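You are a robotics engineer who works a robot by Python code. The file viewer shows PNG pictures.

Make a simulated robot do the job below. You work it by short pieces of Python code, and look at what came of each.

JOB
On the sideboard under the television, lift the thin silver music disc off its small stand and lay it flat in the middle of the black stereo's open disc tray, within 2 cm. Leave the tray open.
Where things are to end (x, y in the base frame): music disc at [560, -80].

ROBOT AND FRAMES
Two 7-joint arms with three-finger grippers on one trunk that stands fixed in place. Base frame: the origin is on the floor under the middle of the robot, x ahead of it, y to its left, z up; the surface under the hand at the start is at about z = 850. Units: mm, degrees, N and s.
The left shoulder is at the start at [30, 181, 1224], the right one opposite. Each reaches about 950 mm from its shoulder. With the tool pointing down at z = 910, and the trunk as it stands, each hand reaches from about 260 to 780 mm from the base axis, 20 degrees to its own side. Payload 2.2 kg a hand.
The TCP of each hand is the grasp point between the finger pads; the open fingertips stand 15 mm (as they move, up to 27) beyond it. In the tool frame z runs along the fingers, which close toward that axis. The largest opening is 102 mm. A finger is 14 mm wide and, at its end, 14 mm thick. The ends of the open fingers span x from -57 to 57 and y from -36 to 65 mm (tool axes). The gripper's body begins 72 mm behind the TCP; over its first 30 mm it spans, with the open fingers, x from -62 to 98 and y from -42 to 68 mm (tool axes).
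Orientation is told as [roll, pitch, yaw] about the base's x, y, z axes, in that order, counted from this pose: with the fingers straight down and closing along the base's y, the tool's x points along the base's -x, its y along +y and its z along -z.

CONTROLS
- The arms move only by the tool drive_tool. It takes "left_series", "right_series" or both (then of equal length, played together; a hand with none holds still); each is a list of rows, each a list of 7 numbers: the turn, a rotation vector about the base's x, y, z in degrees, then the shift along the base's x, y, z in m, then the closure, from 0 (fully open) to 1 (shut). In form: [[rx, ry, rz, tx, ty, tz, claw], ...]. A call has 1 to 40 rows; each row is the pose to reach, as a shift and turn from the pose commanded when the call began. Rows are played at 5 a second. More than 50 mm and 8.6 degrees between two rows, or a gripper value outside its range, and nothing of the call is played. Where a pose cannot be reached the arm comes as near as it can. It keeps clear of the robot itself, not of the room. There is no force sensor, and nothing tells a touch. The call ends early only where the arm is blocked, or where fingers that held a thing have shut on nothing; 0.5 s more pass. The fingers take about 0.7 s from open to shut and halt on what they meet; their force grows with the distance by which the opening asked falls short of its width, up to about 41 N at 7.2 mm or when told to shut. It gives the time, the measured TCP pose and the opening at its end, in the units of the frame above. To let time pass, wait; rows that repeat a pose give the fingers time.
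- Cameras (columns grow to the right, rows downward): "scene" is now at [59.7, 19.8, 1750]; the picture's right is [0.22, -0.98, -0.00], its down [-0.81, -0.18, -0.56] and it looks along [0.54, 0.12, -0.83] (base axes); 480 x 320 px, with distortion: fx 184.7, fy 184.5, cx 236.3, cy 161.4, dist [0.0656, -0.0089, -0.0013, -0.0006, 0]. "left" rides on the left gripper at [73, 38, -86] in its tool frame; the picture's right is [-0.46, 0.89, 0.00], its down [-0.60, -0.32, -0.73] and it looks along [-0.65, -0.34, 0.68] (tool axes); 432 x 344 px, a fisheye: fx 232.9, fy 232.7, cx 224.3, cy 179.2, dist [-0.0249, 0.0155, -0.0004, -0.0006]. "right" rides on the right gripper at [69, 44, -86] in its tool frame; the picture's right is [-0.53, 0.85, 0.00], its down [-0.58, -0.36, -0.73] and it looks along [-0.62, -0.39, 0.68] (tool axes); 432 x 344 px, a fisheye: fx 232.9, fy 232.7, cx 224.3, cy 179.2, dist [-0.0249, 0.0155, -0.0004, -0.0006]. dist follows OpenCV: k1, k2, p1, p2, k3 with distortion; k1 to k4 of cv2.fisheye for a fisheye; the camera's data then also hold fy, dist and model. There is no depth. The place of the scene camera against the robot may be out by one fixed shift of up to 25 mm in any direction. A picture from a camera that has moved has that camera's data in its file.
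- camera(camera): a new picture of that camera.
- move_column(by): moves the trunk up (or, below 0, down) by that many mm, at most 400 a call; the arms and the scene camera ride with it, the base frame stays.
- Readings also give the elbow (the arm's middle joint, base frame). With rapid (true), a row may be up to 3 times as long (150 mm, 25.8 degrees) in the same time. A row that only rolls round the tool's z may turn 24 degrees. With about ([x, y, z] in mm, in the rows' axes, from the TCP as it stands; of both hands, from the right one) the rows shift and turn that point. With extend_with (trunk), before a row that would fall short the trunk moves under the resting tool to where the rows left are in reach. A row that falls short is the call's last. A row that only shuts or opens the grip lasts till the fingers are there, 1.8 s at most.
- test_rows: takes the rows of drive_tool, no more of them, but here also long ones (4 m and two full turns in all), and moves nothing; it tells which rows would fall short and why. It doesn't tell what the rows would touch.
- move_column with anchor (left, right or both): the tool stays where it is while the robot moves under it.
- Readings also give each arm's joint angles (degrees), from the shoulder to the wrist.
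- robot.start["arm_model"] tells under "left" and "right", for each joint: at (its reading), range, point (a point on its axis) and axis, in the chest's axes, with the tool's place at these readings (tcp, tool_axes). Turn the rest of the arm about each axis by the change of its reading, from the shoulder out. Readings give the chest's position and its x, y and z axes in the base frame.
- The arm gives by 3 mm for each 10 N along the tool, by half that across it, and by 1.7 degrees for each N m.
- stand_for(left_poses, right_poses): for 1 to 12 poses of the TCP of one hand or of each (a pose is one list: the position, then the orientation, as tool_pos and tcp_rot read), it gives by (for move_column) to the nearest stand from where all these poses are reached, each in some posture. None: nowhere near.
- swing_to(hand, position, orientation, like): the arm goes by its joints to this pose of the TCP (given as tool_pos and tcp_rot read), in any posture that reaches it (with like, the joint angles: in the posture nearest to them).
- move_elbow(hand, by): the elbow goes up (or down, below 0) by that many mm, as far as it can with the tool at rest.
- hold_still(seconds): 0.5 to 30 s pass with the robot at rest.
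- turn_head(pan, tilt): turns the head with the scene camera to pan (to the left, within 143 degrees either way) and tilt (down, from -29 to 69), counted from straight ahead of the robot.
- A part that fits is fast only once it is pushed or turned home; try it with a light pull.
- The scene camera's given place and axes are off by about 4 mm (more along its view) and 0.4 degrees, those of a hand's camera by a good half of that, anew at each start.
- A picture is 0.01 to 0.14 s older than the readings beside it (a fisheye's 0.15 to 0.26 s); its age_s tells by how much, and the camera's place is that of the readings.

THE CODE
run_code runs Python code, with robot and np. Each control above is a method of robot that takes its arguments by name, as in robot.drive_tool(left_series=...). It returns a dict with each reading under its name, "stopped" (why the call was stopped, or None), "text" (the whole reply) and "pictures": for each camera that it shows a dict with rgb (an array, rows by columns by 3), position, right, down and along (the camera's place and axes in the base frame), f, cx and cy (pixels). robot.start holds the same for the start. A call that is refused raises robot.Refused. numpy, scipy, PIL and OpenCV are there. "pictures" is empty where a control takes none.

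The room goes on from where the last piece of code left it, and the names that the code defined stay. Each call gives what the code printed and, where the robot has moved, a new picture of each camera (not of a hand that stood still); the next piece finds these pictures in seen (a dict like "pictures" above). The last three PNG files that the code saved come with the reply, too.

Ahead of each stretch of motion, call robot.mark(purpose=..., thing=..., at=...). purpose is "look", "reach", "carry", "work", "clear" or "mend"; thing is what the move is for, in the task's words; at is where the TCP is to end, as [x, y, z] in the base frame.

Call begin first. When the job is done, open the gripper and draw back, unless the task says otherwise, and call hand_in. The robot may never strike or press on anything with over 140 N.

Request:
begin()

```text
The code runs in /workdir/runs/start0.
time: 0.0
left_tool_pos: [483.2, 273.0, 1154.1]
left_tcp_rot: [0.0, 0.2, -0.1]
left_finger_gap: 100.0
left_joint angles: [3.8, 13.1, 7.1, 104.0, -24.1, 56.8, 9.7]
left_elbow: [172.4, 309.0, 1545.3]
right_tool_pos: [629.7, -108.9, 1061.3]
right_tcp_rot: [0.0, 0.1, 0.1]
right_finger_gap: 99.8
right_joint angles: [-8.6, 51.4, -6.4, 82.8, -23.7, 57.5, 22.4]
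right_elbow: [332.0, -215.8, 1446.7]
trunk travel left (down, up): [-308.0, 232.0]
chest position: [4.3, 0.5, 1222.4]
chest axes: [[1.0, 0.0, -0.0034], [0.0, 1.0, -0.0006], [0.0034, 0.0006, 1.0]]
head pan, tilt: [12.6, 56.1]
at 0 s; pictures: scene, right, left
```

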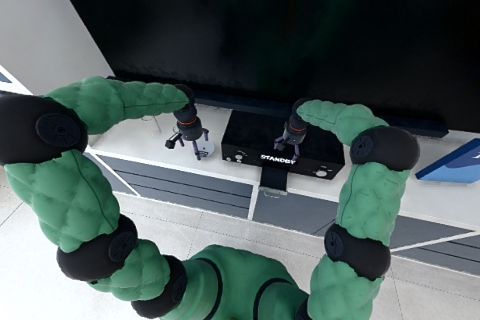

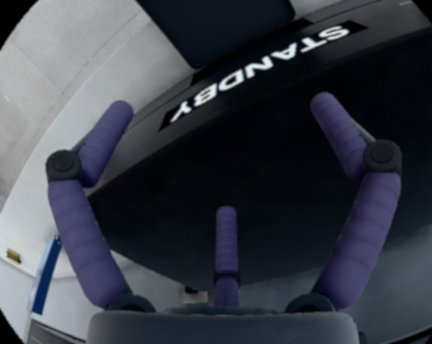

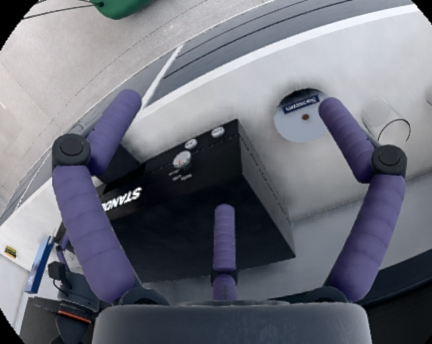

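```python
import cv2, json
from PIL import Image
st=robot.start
for k,v in st.items():
    if k not in('pictures',): print(k,':',v)
for c,p in st['pictures'].items():
    print(c,{k:v for k,v in p.items() if k!='rgb'})
    im=Image.fromarray(p['rgb']); im.resize((im.width*3,im.height*3),Image.LANCZOS).save(f'{c}0.png')
```

```text
stopped : None
text : time: 0.0
left_tool_pos: [483.2, 273.0, 1154.1]
left_tcp_rot: [0.0, 0.2, -0.1]
left_finger_gap: 100.0
left_joint angles: [3.8, 13.1, 7.1, 104.0, -24.1, 56.8, 9.7]
left_elbow: [172.4, 309.0, 1545.3]
right_tool_pos: [629.7, -108.9, 1061.3]
right_tcp_rot: [0.0, 0.1, 0.1]
right_finger_gap: 99.8
right_joint angles: [-8.6, 51.4, -6.4, 82.8, -23.7, 57.5, 22.4]
right_elbow: [332.0, -215.8, 1446.7]
trunk travel left (down, up): [-308.0, 232.0]
chest position: [4.3, 0.5, 1222.4]
chest axes: [[1.0, 0.0, -0.0034], [0.0, 1.0, -0.0006], [0.0034, 0.0006, 1.0]]
head pan, tilt: [12.6, 56.1]
time : 0.0
left_tool_pos : [483.2, 273.0, 1154.1]
left_tcp_rot : [0.0, 0.2, -0.1]
left_finger_gap : 100.0
left_joint angles : [3.8, 13.1, 7.1, 104.0, -24.1, 56.8, 9.7]
left_elbow : [172.4, 309.0, 1545.3]
right_tool_pos : [629.7, -108.9, 1061.3]
right_tcp_rot : [0.0, 0.1, 0.1]
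right_finger_gap : 99.8
right_joint angles : [-8.6, 51.4, -6.4, 82.8, -23.7, 57.5, 22.4]
right_elbow : [332.0, -215.8, 1446.7]
trunk travel left (down, up) : [-308.0, 232.0]
chest position : [4.3, 0.5, 1222.4]
chest axes : [[1.0, 0.0, -0.0034], [0.0, 1.0, -0.0006], [0.0034, 0.0006, 1.0]]
head pan, tilt : [12.6, 56.1]
arm_model : {'left': {'at': [3.81, 13.08, 7.11, 103.95, -24.13, 56.77, 9.69], 'range': [[-129.0, 129.0], [-84.0, 118.0], [-26.0, 95.0], [2.0, 147.0], [-164.0, 164.0], [-115.0, 115.0], [-172.0, 172.0]], 'point': [[26.3, 123.2, -155.8], [25.8, 180.5, 1.5], [67.5, 245.6, 172.1], [167.0, 307.5, 322.9], [279.7, 304.1, 291.9], [474.3, 271.1, 164.2], [474.7, 271.1, 94.2]], 'axis': [[-0.0032, 0.3423, 0.9396], [-0.0653, 0.9375, -0.3418], [-0.0653, 0.9375, -0.3418], [-0.0653, 0.9375, -0.3418], [-0.8277, 0.1405, 0.5434], [0.1683, 0.9857, 0.0015], [-0.0057, -0.0005, 1.0]], 'slides': [False, False, False, False, False, False, False], 'tcp': [475.6, 271.2, -64.3], 'tool_axes': [[-1.0, 0.0, -0.0057], [0.0, 1.0, 0.0005], [0.0057, 0.0005, -1.0]]}, 'right': {'at': [-8.6, 51.42, -6.42, 82.8, -23.7, 57.5, 22.36], 'range': [[-129.0, 129.0], [-84.0, 118.0], [-26.0, 95.0], [2.0, 147.0], [-164.0, 164.0], [-115.0, 115.0], [-172.0, 172.0]], 'point': [[26.3, -124.5, -156.0], [25.8, -182.0, 1.3], [170.1, -201.5, 119.0], [327.2, -215.4, 226.8], [436.7, -186.9, 197.4], [620.7, -111.4, 72.3], [621.2, -111.3, 2.3]], 'axis': [[0.0032, 0.3435, -0.9392], [-0.1507, 0.9286, 0.3391], [-0.1507, 0.9286, 0.3391], [-0.1507, 0.9286, 0.3391], [0.7831, 0.3215, -0.5324], [-0.3805, 0.9248, -0.0013], [0.0059, 0.001, -1.0]], 'slides': [False, False, False, False, False, False, False], 'tcp': [622.1, -111.1, -156.2], 'tool_axes': [[-1.0, -0.0001, -0.0059], [-0.0001, 1.0, 0.001], [0.0059, 0.001, -1.0]]}}
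scene {'position': array([  59.7,   19.8, 1750. ]), 'right': array([ 2.182e-01, -9.759e-01, -2.000e-04]), 'down': array([-0.8115, -0.1814, -0.5555]), 'along': array([ 0.5421,  0.1213, -0.8315]), 'f': 184.7, 'cx': 236.3, 'cy': 161.4, 'fy': 184.5, 'dist': array([ 0.0656, -0.0089, -0.0013, -0.0006,  0.    ]), 'model': 'radial', 'age_s': 0.03}
right {'position': array([ 561. ,  -66.7, 1146.7]), 'right': array([ 5.331e-01,  8.461e-01, -2.000e-04]), 'down': array([ 0.577 , -0.3634,  0.7315]), 'along': array([ 0.6187, -0.3901, -0.6819]), 'f': 232.9, 'cx': 224.3, 'cy': 179.2, 'fy': 232.7, 'dist': array([-0.0249,  0.0155, -0.0004, -0.0006]), 'model': 'fisheye', 'age_s': 0.181}
left {'position': array([ 409.8,  311.5, 1239.7]), 'right': array([ 0.4662,  0.8847, -0.0021]), 'down': array([ 0.6046, -0.3168,  0.7309]), 'along': array([ 0.6459, -0.3421, -0.6824]), 'f': 232.9, 'cx': 224.3, 'cy': 179.2, 'fy': 232.7, 'dist': array([-0.0249,  0.0155, -0.0004, -0.0006]), 'model': 'fisheye', 'age_s': 0.164}
at 0 s; pictures: scene0.png, right0.png, left0.png
```

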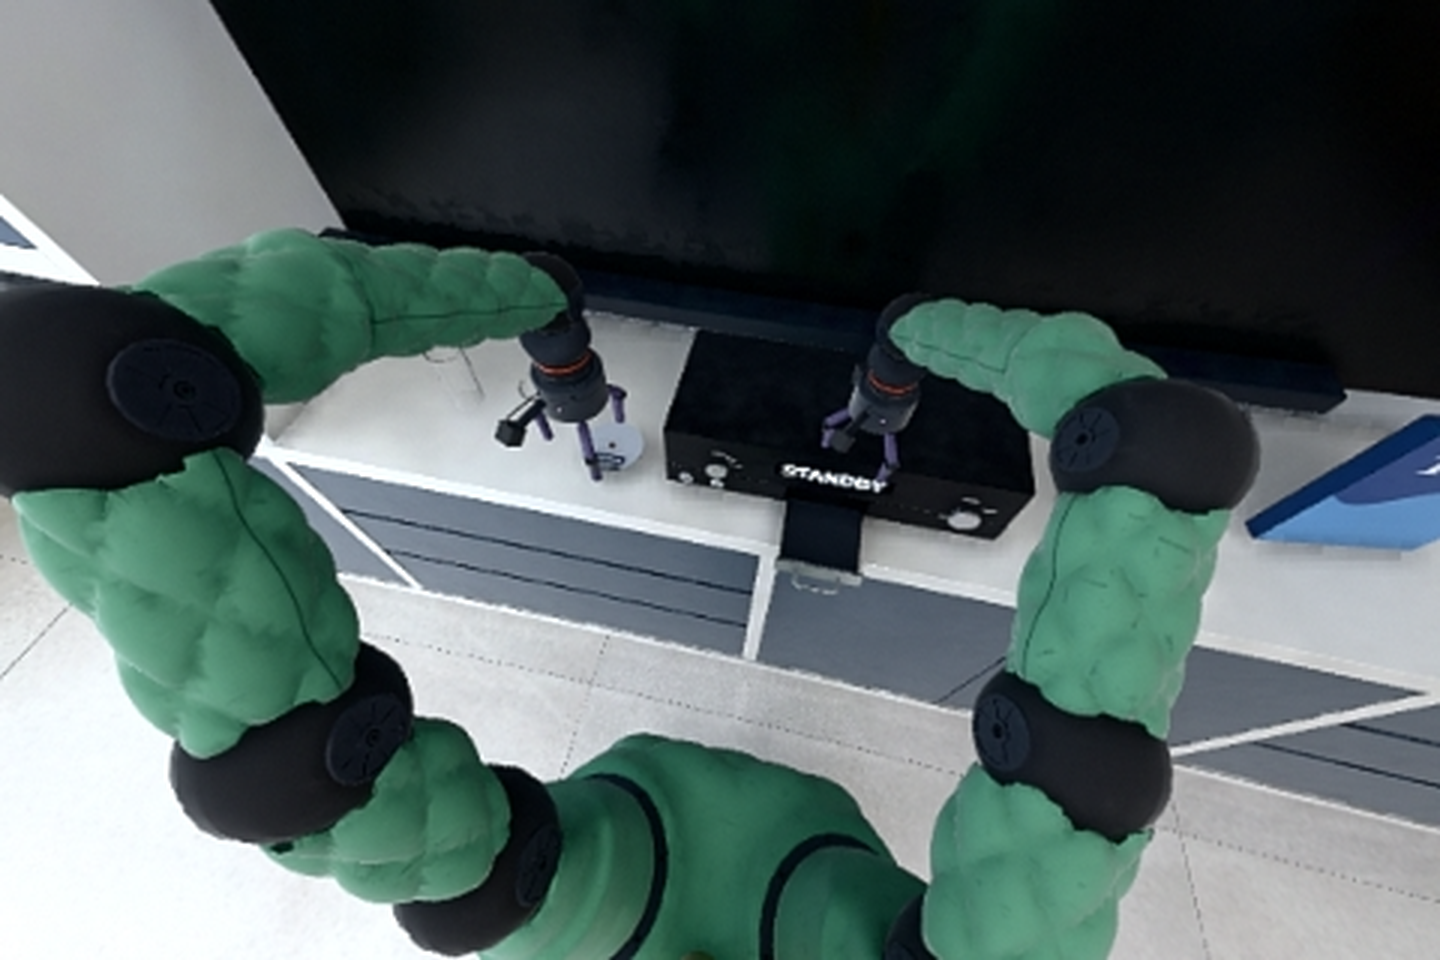

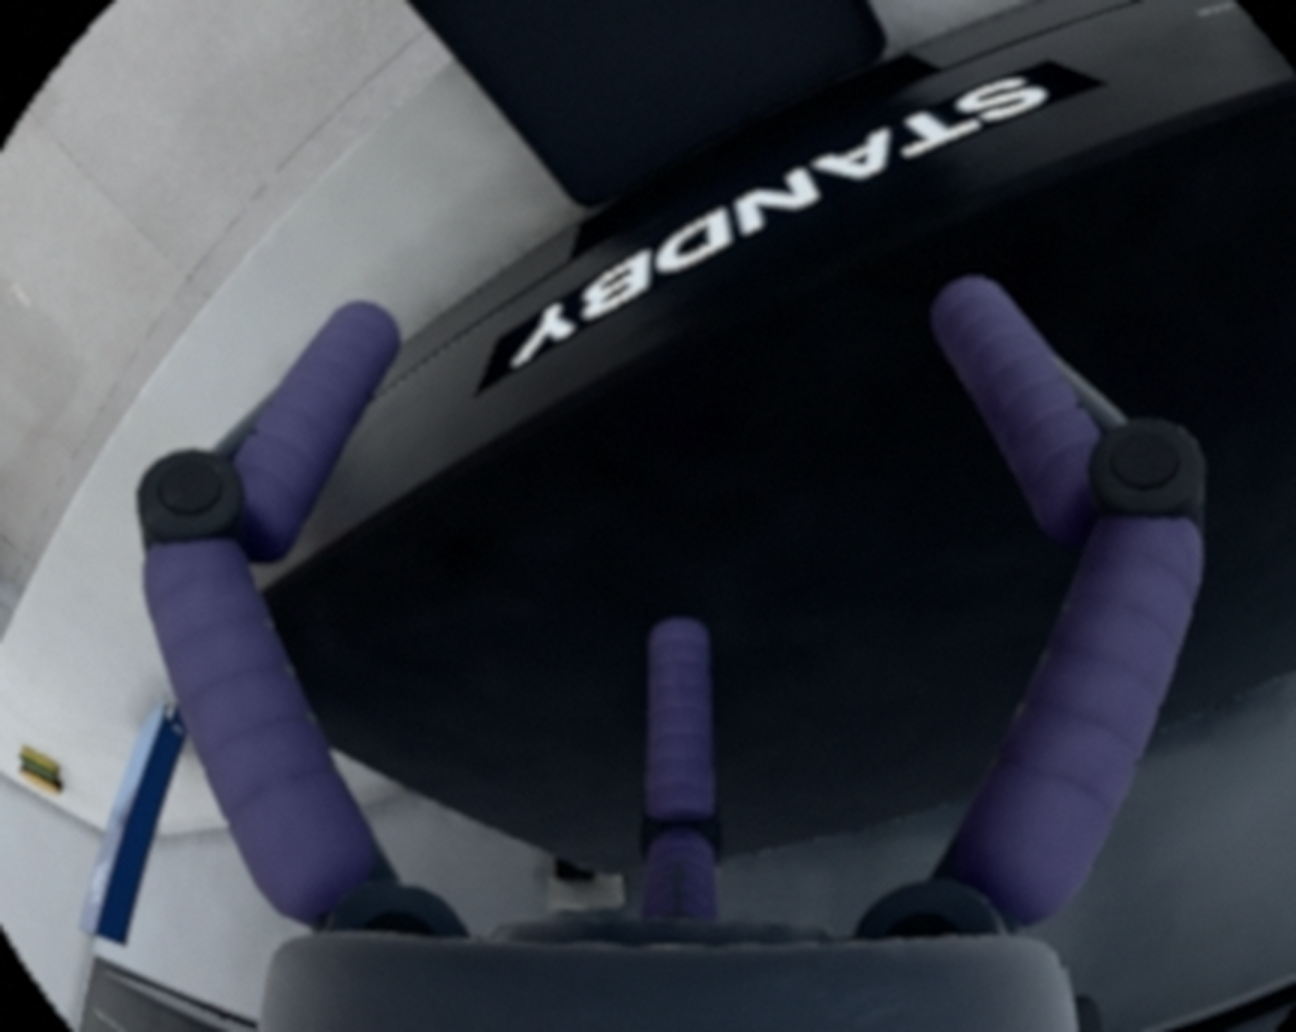

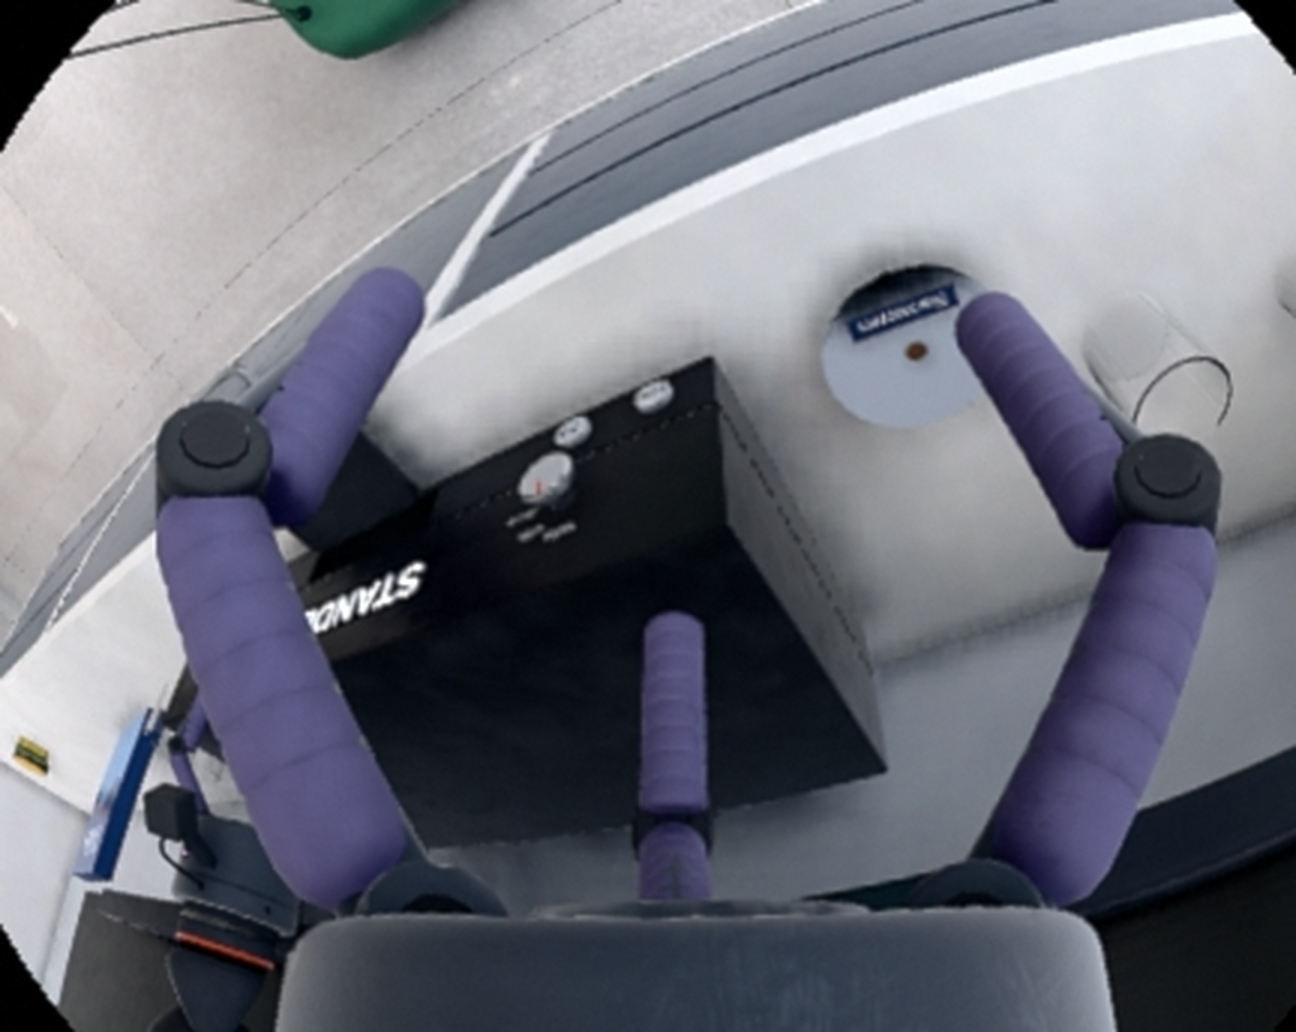

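```python
from scipy.spatial.transform import Rotation as Rot
from scipy.optimize import least_squares
def Kof(p): return np.array([[p['f'],0,p['cx']],[0,p['fy'],p['cy']],[0,0,1.]])
def Rcam(p): return np.array([p['right'],p['down'],p['along']]).T
def ray(p,uv):
    uv=np.array(uv,float).reshape(-1,1,2)
    if p['model']=='fisheye':
        xd=(uv[:,0,0]-p['cx'])/p['f']; yd=(uv[:,0,1]-p['cy'])/p['fy']
        td=np.hypot(xd,yd); t=td.copy(); k=p['dist']
        for _ in range(30):
            t=td/(1+k[0]*t**2+k[1]*t**4+k[2]*t**6+k[3]*t**8)
        s=np.sin(t)/np.maximum(td,1e-9)
        d=np.c_[xd*s,yd*s,np.cos(t)]
    else:
        n=cv2.undistortPoints(uv,Kof(p),np.array(p['dist'])).reshape(-1,2)
        d=np.c_[n,np.ones(len(n))]
    d=d@Rcam(p).T
    d/=np.linalg.norm(d,axis=1)[:,None]
    return d
def proj(p,X):
    X=np.array(X,float).reshape(-1,3)
    c=(X-p['position'])@Rcam(p)
    if p['model']=='fisheye':
        r=np.hypot(c[:,0],c[:,1]); t=np.arctan2(r,c[:,2]); k=p['dist']
        td=t*(1+k[0]*t**2+k[1]*t**4+k[2]*t**6+k[3]*t**8)
        s=td/np.maximum(r,1e-9)
        return np.c_[p['cx']+p['f']*c[:,0]*s,p['cy']+p['fy']*c[:,1]*s]
    return cv2.projectPoints(c,np.zeros(3),np.zeros(3),Kof(p),np.array(p['dist']))[0].reshape(-1,2)
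def onz(p,uv,z):
    d=ray(p,uv); t=(z-p['position'][2])/d[:,2]
    return p['position']+d*t[:,None]
def tri(obs):
    A=np.zeros((3,3));b=np.zeros(3)
    for p,uv in obs:
        d=ray(p,uv)[0]; M=np.eye(3)-np.outer(d,d); A+=M; b+=M@p['position']
    X=np.linalg.solve(A,b)
    return X,[np.round(proj(p,X)[0]-uv,1) for p,uv in obs]
def crop(p,box,s,name,gain=1,gamma=1,pts=None):
    a=p['rgb'].astype(float)/255
    a=np.clip(a*gain,0,1)**gamma
    im=Image.fromarray((a*255).astype(np.uint8)).crop(box)
    im=np.array(im.resize((im.width*s,im.height*s),Image.BICUBIC))
    step=10 if s>=6 else 20
    for u in range((box[0]//step+1)*step,box[2],step):
        x=int((u-box[0]+.5)*s); cv2.line(im,(x,0),(x,8),(255,255,0),1); cv2.putText(im,str(u),(x-12,20),0,0.4,(255,80,0),1)
    for v in range((box[1]//step+1)*step,box[3],step):
        y=int((v-box[1]+.5)*s); cv2.line(im,(0,y),(8,y),(255,255,0),1); cv2.putText(im,str(v),(10,y+4),0,0.4,(255,80,0),1)
    if pts is not None:
        for u,v in pts:
            cv2.circle(im,(int((u-box[0]+.5)*s),int((v-box[1]+.5)*s)),1,(255,0,0),-1)
    Image.fromarray(im).save(name)
S0,L0,R0=[st['pictures'][k] for k in('scene','left','right')]
crop(S0,(150,105,250,185),12,'a.png')
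crop(L0,(260,70,360,160),11,'b.png')
crop(S0,(215,130,355,215),9,'c.png',gamma=0.55)
```

```text
at 0 s; pictures: a.png, b.png, c.png
```

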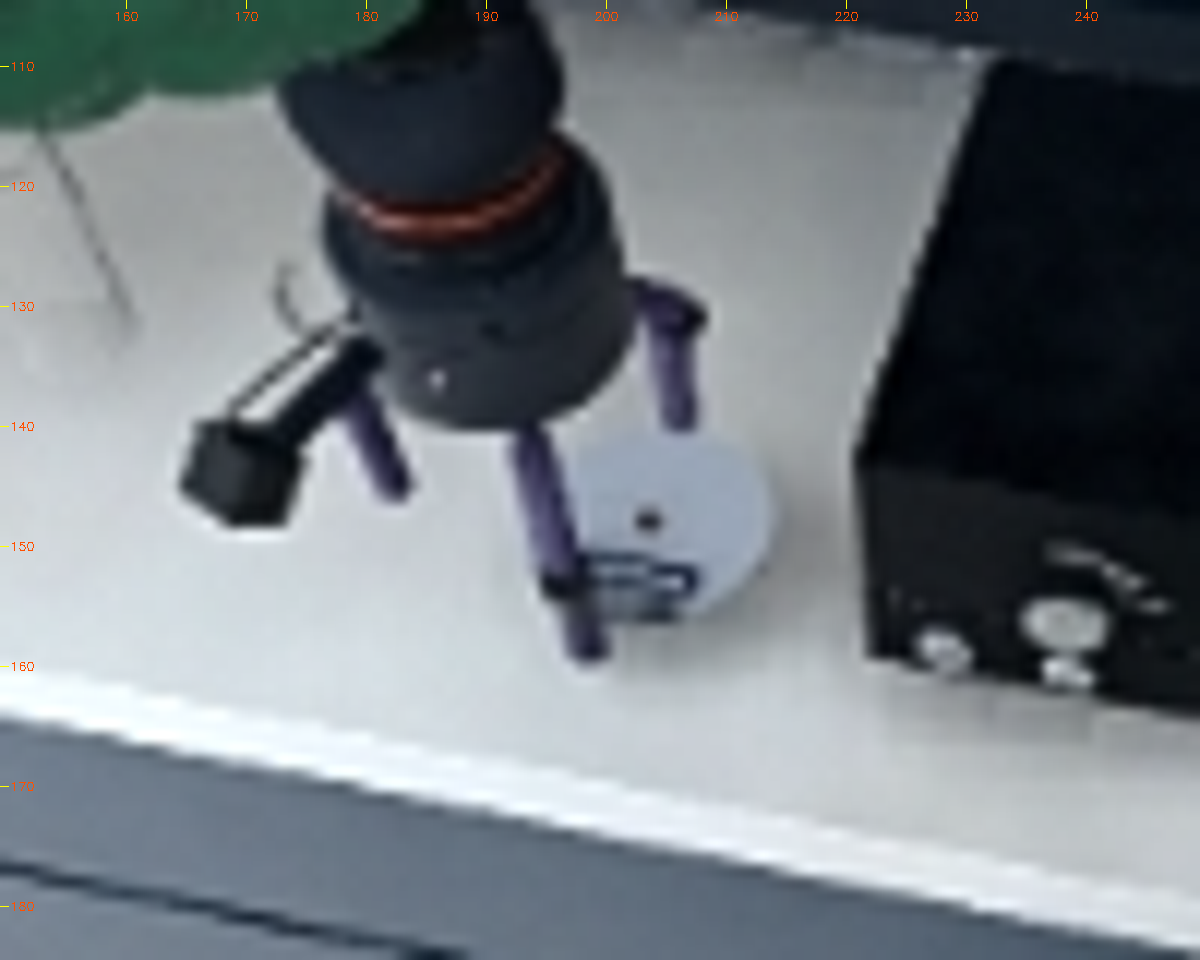

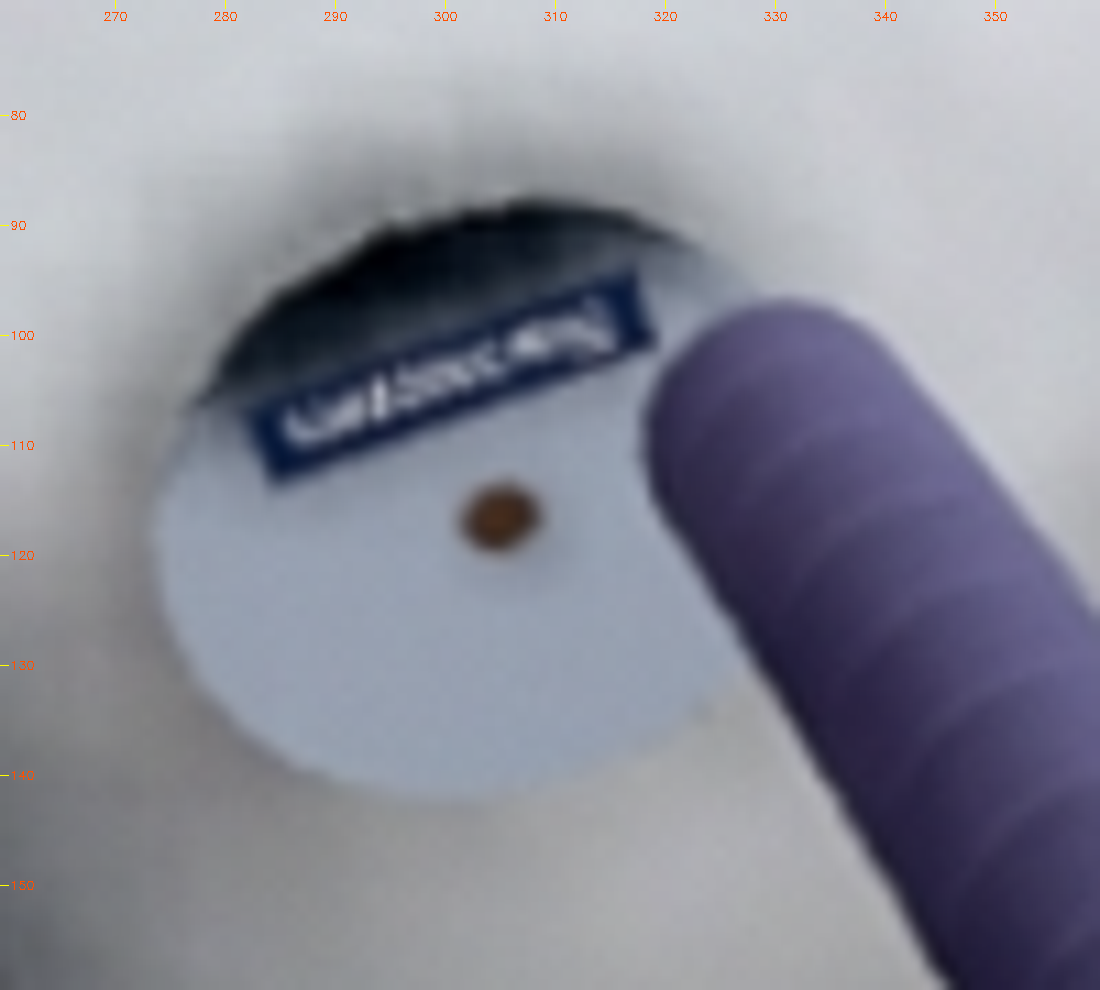

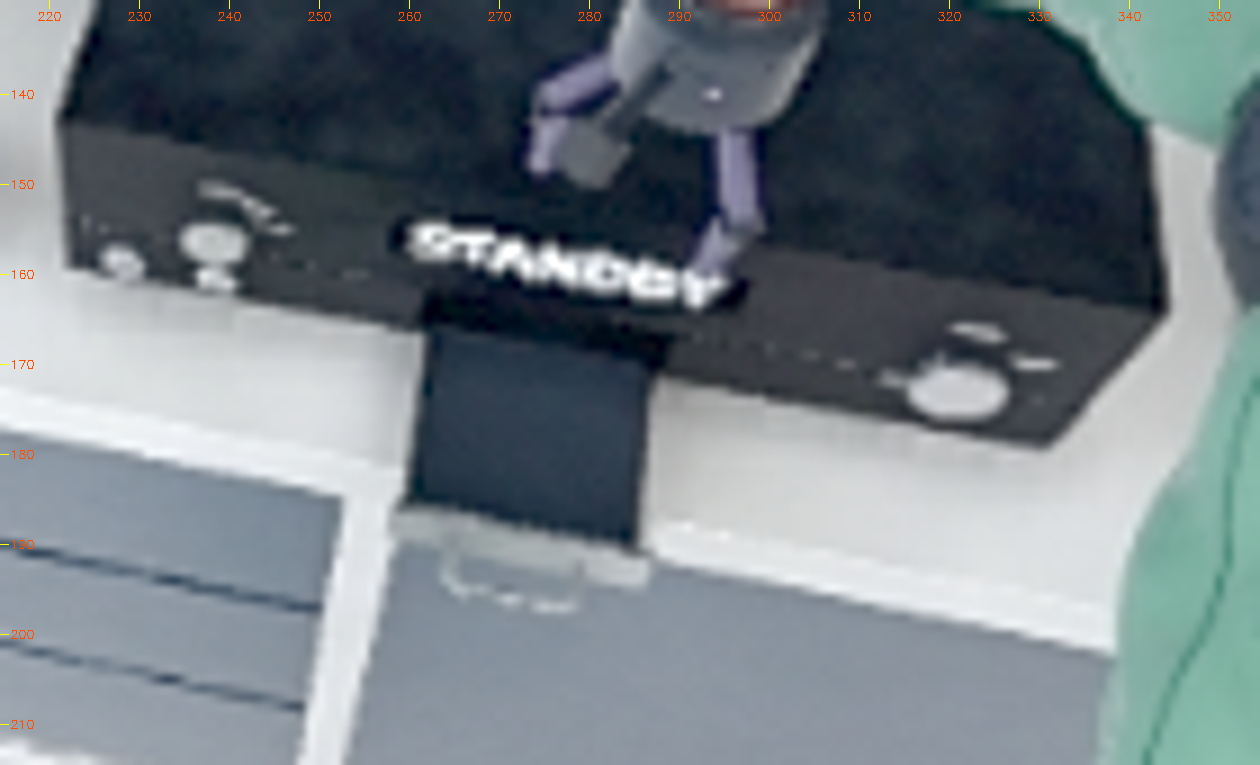

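```python
print('hole',tri([(S0,(203.5,147.9)),(L0,(305,116.5))]))
print('stereo bottom-left corner',tri([(S0,(222,159.3)),(L0,(237.3,118.3))]))
print('stereo top-left corner',tri([(S0,(220.8,142.5)),(L0,(241.5,174))]))
print('stereo top-left back corner',tri([(S0,(232,109)),(L0,(295.3,256.3))]))
print('stereo top-right corner',tri([(S0,(344.3,164.2)),(R0,(87,197))]))
rim=[(273.5,118),(276,130),(285,138.7),(299,142.4),(315,138.5),(325,132.5),(308,87.5),(320,90.5),(290,93),(280,102)]
for z in (850,870,880,890,900,920):
    c=onz(L0,[(305,116.5)],z)[0]; P=onz(L0,rim,z)
    print(z,c.round(1),np.linalg.norm(P-c,axis=1).round(1), onz(S0,[(203.5,147.9)],z).round(1))
print(onz(L0,[(237.3,118.3)],850),onz(S0,[(222,159.3),(330.5,179.3)],850))
for z in (870,880,890,900): print(z,onz(S0,[(262,166),(287,170.5),(285.5,190.5),(260,185.5)],z).round(0).tolist())
crop(R0,(100,0,400,150),4,'a.png',gamma=0.5)
crop(L0,(40,90,260,240),6,'b.png',gamma=0.5)
crop(L0,(330,60,432,200),8,'c.png')
```

```text
hole (array([642.25826128, 339.73196425, 923.94463049]), [array([-0.1,  0.7]), array([1. , 2.3])])
stereo bottom-left corner (array([617.19698452, 228.03096499, 885.97304447]), [array([-0.1,  0.3]), array([0.3, 1. ])])
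stereo top-left corner (array([ 625.23199862,  226.72819451, 1020.56290419]), [array([0. , 0.9]), array([1.7, 3. ])])
stereo top-left back corner (array([ 871.70445187,  231.05198953, 1041.9869887 ]), [array([-0.8, -1.1]), array([-2.9, -1.7])])
stereo top-right corner (array([ 669.49259475, -394.1214917 ,  951.33410755]), [array([-0.9,  1.9]), array([1.5, 6.1])])
850 [690.4 346.  850. ] [65.5 66.9 67.1 67.1 65.1 66.5 65.3 64.3 64.1 63.9] [[699.9 369.5 850. ]]
870 [676.  344.2 870. ] [62.1 63.5 63.7 63.7 61.8 63.1 62.  61.  60.8 60.6] [[685.7 361.7 870. ]]
880 [668.8 343.3 880. ] [60.4 61.8 61.9 61.9 60.1 61.4 60.3 59.4 59.2 59. ] [[678.6 357.8 880. ]]
890 [661.6 342.4 890. ] [58.7 60.  60.2 60.2 58.5 59.7 58.6 57.7 57.6 57.3] [[671.4 354.  890. ]]
900 [654.4 341.5 900. ] [57.1 58.3 58.5 58.5 56.8 58.  57.  56.1 55.9 55.7] [[664.3 350.1 900. ]]
920 [640.  339.8 920. ] [53.7 54.9 55.1 55.1 53.4 54.6 53.6 52.8 52.6 52.4] [[650.1 342.3 920. ]]
[[636.03126427 220.01709147 850.        ]] [[ 642.60709831  236.71113076  850.        ]
 [ 643.44157351 -373.0881951   850.        ]]
870 [[635.0, 0.0, 870.0], [635.0, -138.0, 870.0], [512.0, -139.0, 870.0], [512.0, -7.0, 870.0]]
880 [[628.0, 0.0, 880.0], [629.0, -137.0, 880.0], [507.0, -137.0, 880.0], [506.0, -7.0, 880.0]]
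890 [[621.0, 1.0, 890.0], [622.0, -135.0, 890.0], [502.0, -135.0, 890.0], [501.0, -6.0, 890.0]]
900 [[615.0, 1.0, 900.0], [616.0, -133.0, 900.0], [497.0, -134.0, 900.0], [496.0, -6.0, 900.0]]
at 0 s; pictures: a.png, b.png, c.png
```

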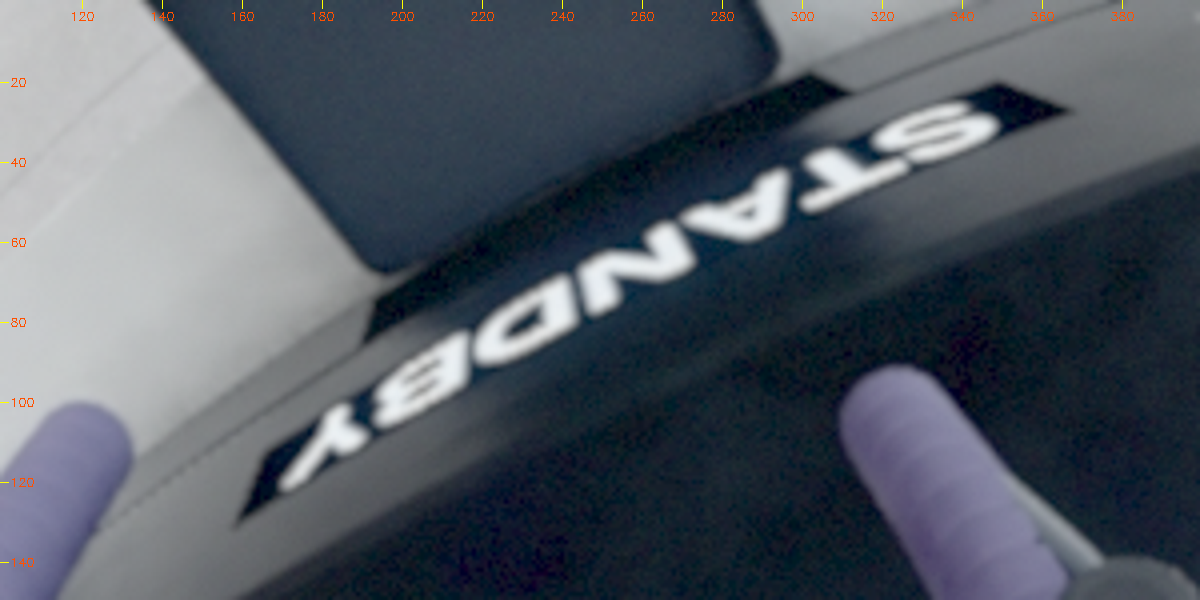

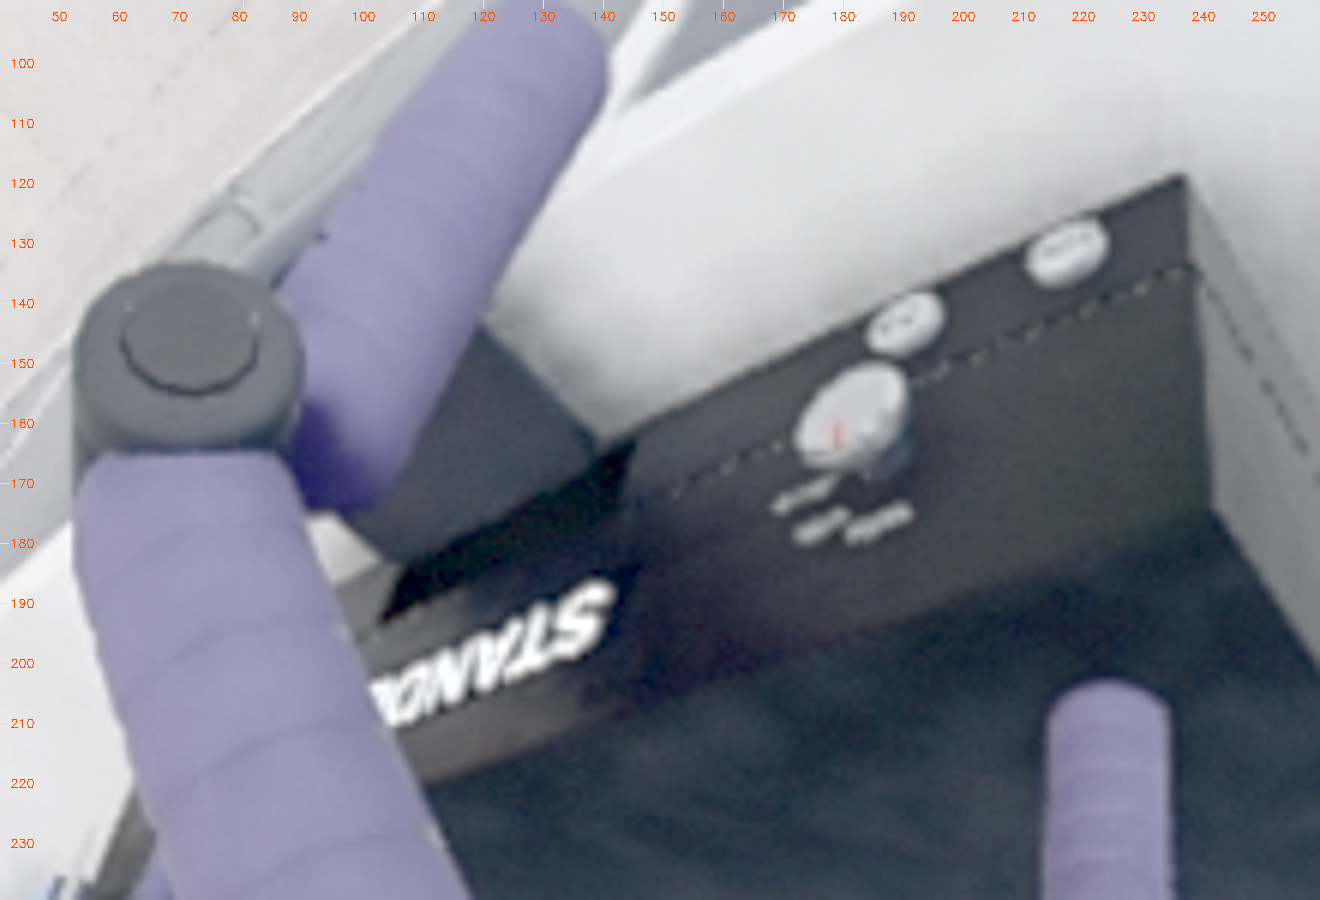

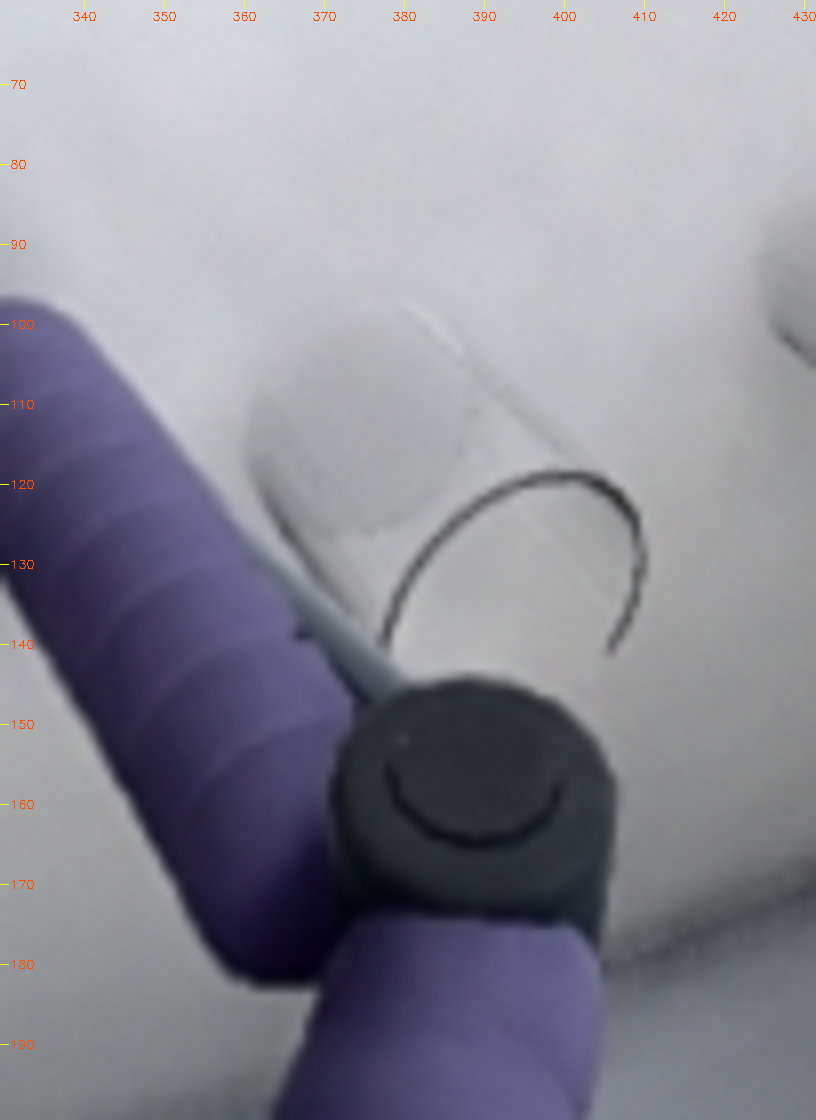

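```python
def onx(p,uv,x):
    d=ray(p,uv); t=(x-p['position'][0])/d[:,0]
    return p['position']+d*t[:,None]
np.set_printoptions(suppress=True,precision=1,linewidth=160)
print('slot top right',tri([(R0,(190,85.5)),(L0,(102.5,193.5))]))
print('slot top left',tri([(R0,(313,23)),(L0,(142.5,175))]))
print('slot bot left',tri([(R0,(302.5,17.5)),(L0,(145.5,162.5))]))
print('tray back right',tri([(R0,(194,70)),(L0,(106,184))]))
print('tray back left',tri([(R0,(296,17)),(L0,(139.5,165))]))
print('front face pts L',onx(L0,[(102.5,193.5),(142.5,175),(145.5,162.5),(237.3,118.3),(241.5,174),(238,133.5)],636))
print('front face pts R',onx(R0,[(190,85.5),(313,23),(302.5,17.5),(193,74.5),(87,197),(158,131),(367,27),(349,20)],636))
# sideboard front edge
print(onz(L0,[(150,111),(180,93),(300,37),(400,15)],850))
print(onz(S0,[(150,161),(200,171.5),(240,178.5),(300,189.5),(330,196)],850))
print(onz(R0,[(150,23),(100,66),(50,127)],850))
crop(L0,(50,105,110,160),16,'a.png',gamma=1.3)
crop(S0,(250,155,300,205),18,'b.png',gamma=0.8)
crop(L0,(130,0,432,140),4,'c.png',gamma=2)
```

```text
slot top right (array([ 631. , -156. ,  903.7]), [array([0.2, 0.2]), array([-0.1, -0.1])])
slot top left (array([631.4,  -5.3, 906.5]), [array([0.1, 0.1]), array([-0.1, -0.1])])
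slot bot left (array([629.6,  -5.4, 869.9]), [array([-0.6, -0.6]), array([0.3, 0.3])])
tray back right (array([ 625. , -148.5,  878.2]), [array([1. , 0.6]), array([-0.5, -0.3])])
tray back left (array([623. , -14.5, 880.1]), [array([-1. , -0.9]), array([0.4, 0.5])])
front face pts L [[ 636.  -165.8  896.6]
 [ 636.   -11.5  900. ]
 [ 636.   -16.2  857.4]
 [ 636.   220.   850.1]
 [ 636.   220.1 1002.6]
 [ 636.   219.1  901. ]]
front face pts R [[ 636.  -163.   884.9]
 [ 636.    -1.2  890. ]
 [ 636.    -0.2  848.1]
 [ 636.  -164.1  845.4]
 [ 636.  -308.3  996.7]
 [ 636.  -192.9  958.4]
 [ 636.    27.4  959.7]
 [ 636.    26.8  925.8]]
[[536.5  78.4 850. ]
 [535.2 152.4 850. ]
 [531.3 388.2 850. ]
 [541.5 599.3 850. ]]
[[ 540.   638.9  850. ]
 [ 534.9  335.8  850. ]
 [ 540.1  106.4  850. ]
 [ 545.3 -216.2  850. ]
 [ 542.4 -364.9  850. ]]
[[ 542.7 -163.4  850. ]
 [ 539.9 -259.7  850. ]
 [ 540.3 -432.5  850. ]]
at 0 s; pictures: a.png, b.png, c.png
```

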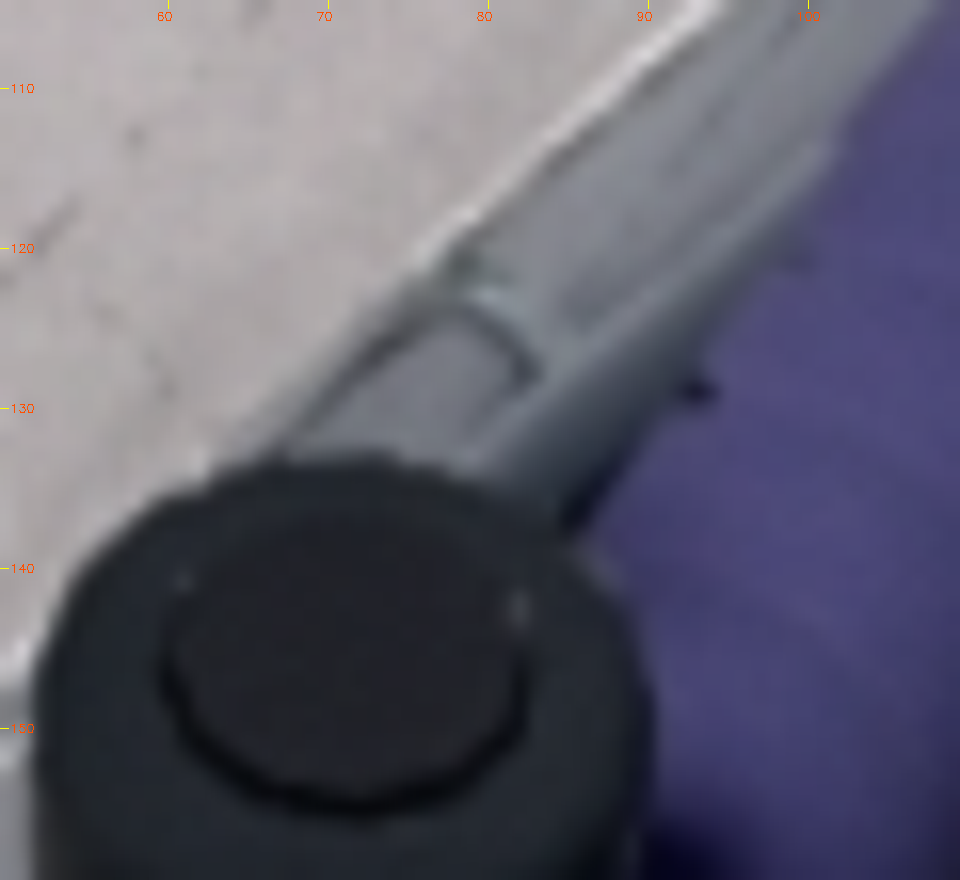

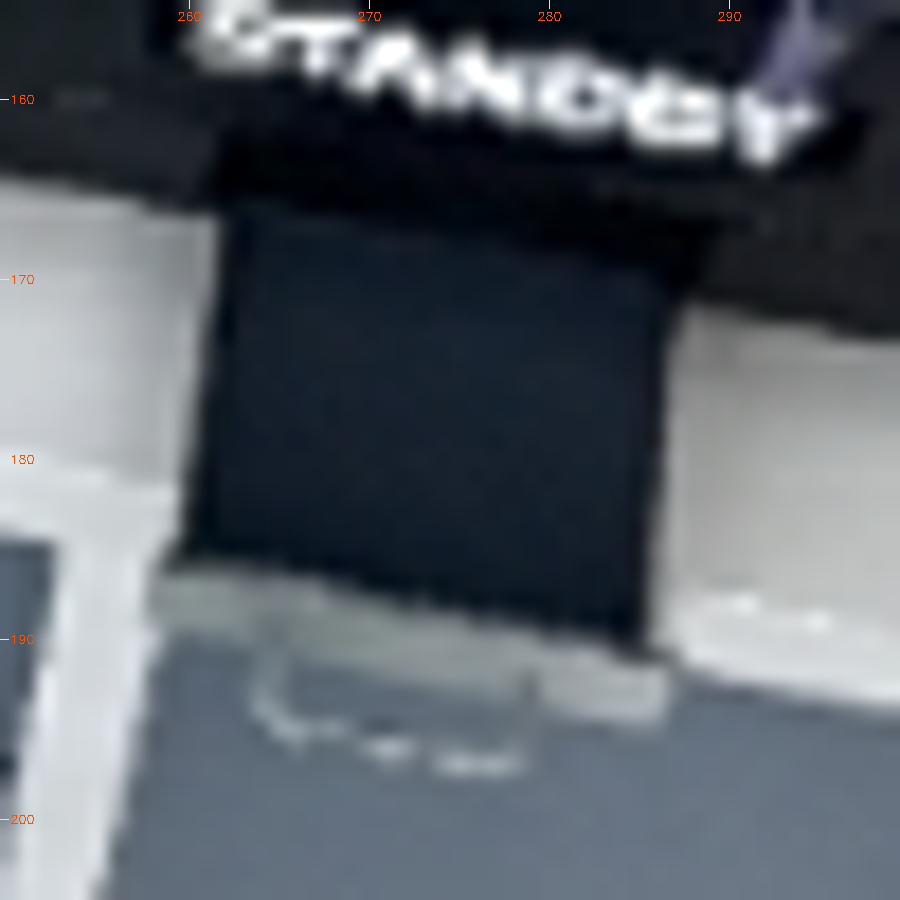

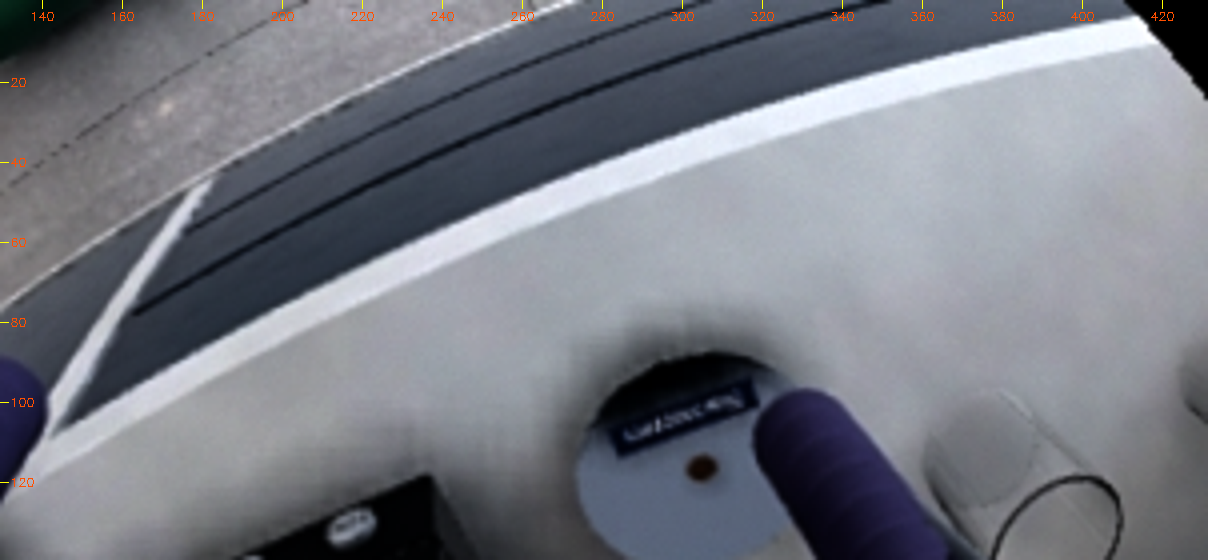

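```python
B0=np.diag([-1.,1,-1])
def Rtool(rpy): return Rot.from_euler('xyz',rpy,degrees=True).as_matrix()@B0
def rpy_of(R): return Rot.from_matrix(R@B0).as_euler('xyz',degrees=True)
P0=np.array(st['left_tool_pos']); RT0=Rtool(st['left_tcp_rot'])
camT=RT0.T@(L0['position']-P0); camR=RT0.T@Rcam(L0)
print(camT,camR.round(3))
def toolcam(P,R):
    c=dict(L0); c['position']=P+R@camT; M=R@camR; c['right'],c['down'],c['along']=M.T; return c
CT=toolcam(np.zeros(3),np.eye(3))
def onfinger(uv,ang,off=0):
    a=np.radians(ang); e=np.array([np.cos(a),np.sin(a),0]); n=np.array([-np.sin(a),np.cos(a),0])
    if n@camT<0:n=-n
    d=ray(CT,uv); t=(off-n@camT)/(d@n); X=camT+d*t[:,None]
    return np.c_[X@e,X[:,2]]
print('f90 tip centre, tip end',onfinger([(331,110),(324,100)],90),'knuckle',onfinger([(389,155)],90,9),'base',onfinger([(325,312)],90,10))
print('f330',onfinger([(128,102),(136,92)],330),'knuckle',onfinger([(71.5,146)],330,9),'base',onfinger([(142,312)],330,10))
am=st['arm_model']['left']; CP=np.array(st['chest position']); CA=np.array(st['chest axes']).T
def fk(q,am=am,dz=0):
    R=np.eye(3);t=np.zeros(3);pts=[]
    for i in range(7):
        p=np.array(am['point'][i]);a=np.array(am['axis'][i]);a/=np.linalg.norm(a)
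        pts.append(R@p+t)
        Ri=Rot.from_rotvec(a*np.radians(q[i]-am['at'][i])).as_matrix()
        t=R@(p-Ri@p)+t; R=R@Ri
    P=R@np.array(am['tcp'])+t; RT=R@np.array(am['tool_axes']).T
    c=CP+[0,0,dz]
    return CA@P+c,CA@RT,np.array(pts)@CA.T+c
lo,hi=np.array(am['range']).T
def ik(P,R,q0,dz=0):
    f=lambda q:np.r_[fk(q,dz=dz)[0]-P,300*Rot.from_matrix(fk(q,dz=dz)[1]@R.T).as_rotvec(),0.02*(q-q0)]
    s=least_squares(f,np.clip(q0,lo+.01,hi-.01),bounds=(lo,hi)); return s.x,np.linalg.norm(s.fun[:6])
def Rgrip(az,pitch,up=330):
    az,pt=np.radians([az,pitch])
    z=np.array([np.cos(az)*np.cos(pt),np.sin(az)*np.cos(pt),-np.sin(pt)])
    u=np.array([np.cos(az)*np.sin(pt),np.sin(az)*np.sin(pt),np.cos(pt)])
    w=np.cross(z,u); a=np.radians(up)
    x=np.cos(a)*u-np.sin(a)*w; y=np.sin(a)*u+np.cos(a)*w
    return np.c_[x,y,z]
q0=np.array(am['at']); print(fk(q0)[0])
for up in (330,90,30):
  print('up',up,Rot.from_matrix(Rgrip(0,0,up)@RT0.T).as_rotvec(degrees=True))
  for seed in ([10,60,20,120,0,-70,0],[10,60,20,120,0,-70,150],[10,60,20,120,0,-70,-150],[10,60,20,120,-150,70,0],[10,60,20,120,150,70,0]):
    q,e=ik(np.array([593,343,883]),Rgrip(0,0,up),np.array(seed,float))
    q2=q
    for s in np.linspace(0,1,6):
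        q2,e2=ik(np.array([593,343,883])*(1-s)+s*np.array([548,-9,893]),Rgrip(-80*s,8*s,up),q2)
    print(q,round(e,1),'->',q2,round(e2,1))
```

```text
[ 73.8  38.4 -85.3] [[-0.5 -0.6 -0.6]
 [ 0.9 -0.3 -0.3]
 [ 0.  -0.7  0.7]]
f90 tip centre, tip end [[61.9 14. ]
 [61.9 25. ]] knuckle [[ 69.5 -34. ]] base [[ 34.  -77.3]]
f330 [[58.9 16.7]
 [58.3 28.8]] knuckle [[ 66.4 -33.1]] base [[ 31.  -76.6]]
[ 479.7  271.7 1156.3]
up 330 [-110.3  -29.6  110.7]
[ 38.8  68.8   6.8 100.1 -38.9 -86.7 132.6] 0.0 -> [  15.6   75.8    0.1   89.5 -101.7  -64.4  162.5] 0.0
[ 38.8  66.3  11.8  97.1 -38.9 -86.3 132.9] 0.0 -> [  15.6   73.7    4.2   87.1 -101.9  -64.4  162.8] 0.0
[  43.4   35.3   95.     2.   -71.9  -56.8 -172. ] 110.4 -> [  15.6   47.6   88.9    2.  -112.1  -72.3 -170. ] 0.0
[  12.8   77.4  -11.1  117.  -164.    93.5  -49.1] 168.2 -> [  15.6   47.6   88.9    2.  -112.1  -72.3 -170. ] 0.0
[ 38.8  65.6  13.2  96.3 141.1  86.1 -46.9] 0.0 -> [ 15.6  73.2   5.3  86.4  78.1  64.4 -17.1] 0.0
up 90 [ 69.1 -69.5 -69.4]
[  38.8   64.1   16.2   94.4  -38.9  -85.9 -106.7] 0.0 -> [  15.6   72.     7.8   84.9 -102.   -64.5  -76.9] 0.0
[  55.5   89.3  -11.5  141.   -65.5 -115.   172. ] 340.3 -> [ 27.   85.2 -11.5 144.6 -55.3 -73.6 172. ] 330.7
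[  38.8   67.5    9.5   98.5  -38.9  -86.5 -107.2] 0.0 -> [  15.6   74.7    2.3   88.2 -101.8  -64.4  -77.4] 0.0
[  13.8   24.2   95.    36.2 -164.    63.7   62.7] 164.1 -> [  15.6   46.3   83.    13.2 -110.9  -70.9  -53.8] 0.0
[ 38.8  67.9   8.6  99.  141.1  86.5  72.7] 0.0 -> [ 15.6  75.    1.5  88.6  78.2  64.4 102.6] 0.0
up 30 [ 110.2  -29.7 -110.6]
[  38.8   62.1   20.    92.   -39.   -85.4 -166.4] 0.0 -> [  15.6   70.4   11.    83.  -102.2  -64.5 -136.6] 0.0
[ 38.5  79.1 -11.5 116.7 -36.5 -94.4 172. ] 91.5 -> [ 14.8  79.3 -11.5 120.9 -69.4 -63.5 172. ] 141.4
[  38.8   66.3   11.8   97.1  -38.9  -86.3 -167.1] 0.0 -> [  15.6   73.7    4.2   87.1 -101.9  -64.4 -137.2] 0.0
[  12.8   77.4  -11.1  117.  -164.    93.5   10.9] 168.2 -> [  15.6   46.3   83.    13.2 -110.9  -70.9 -113.8] 0.0
[ 38.8  66.9  10.7  97.8 141.1  86.4  12.9] 0.0 -> [15.6 74.2  3.2 87.7 78.2 64.4 42.7] 0.0
at 0 s; pictures: none, as the robot has not moved
```

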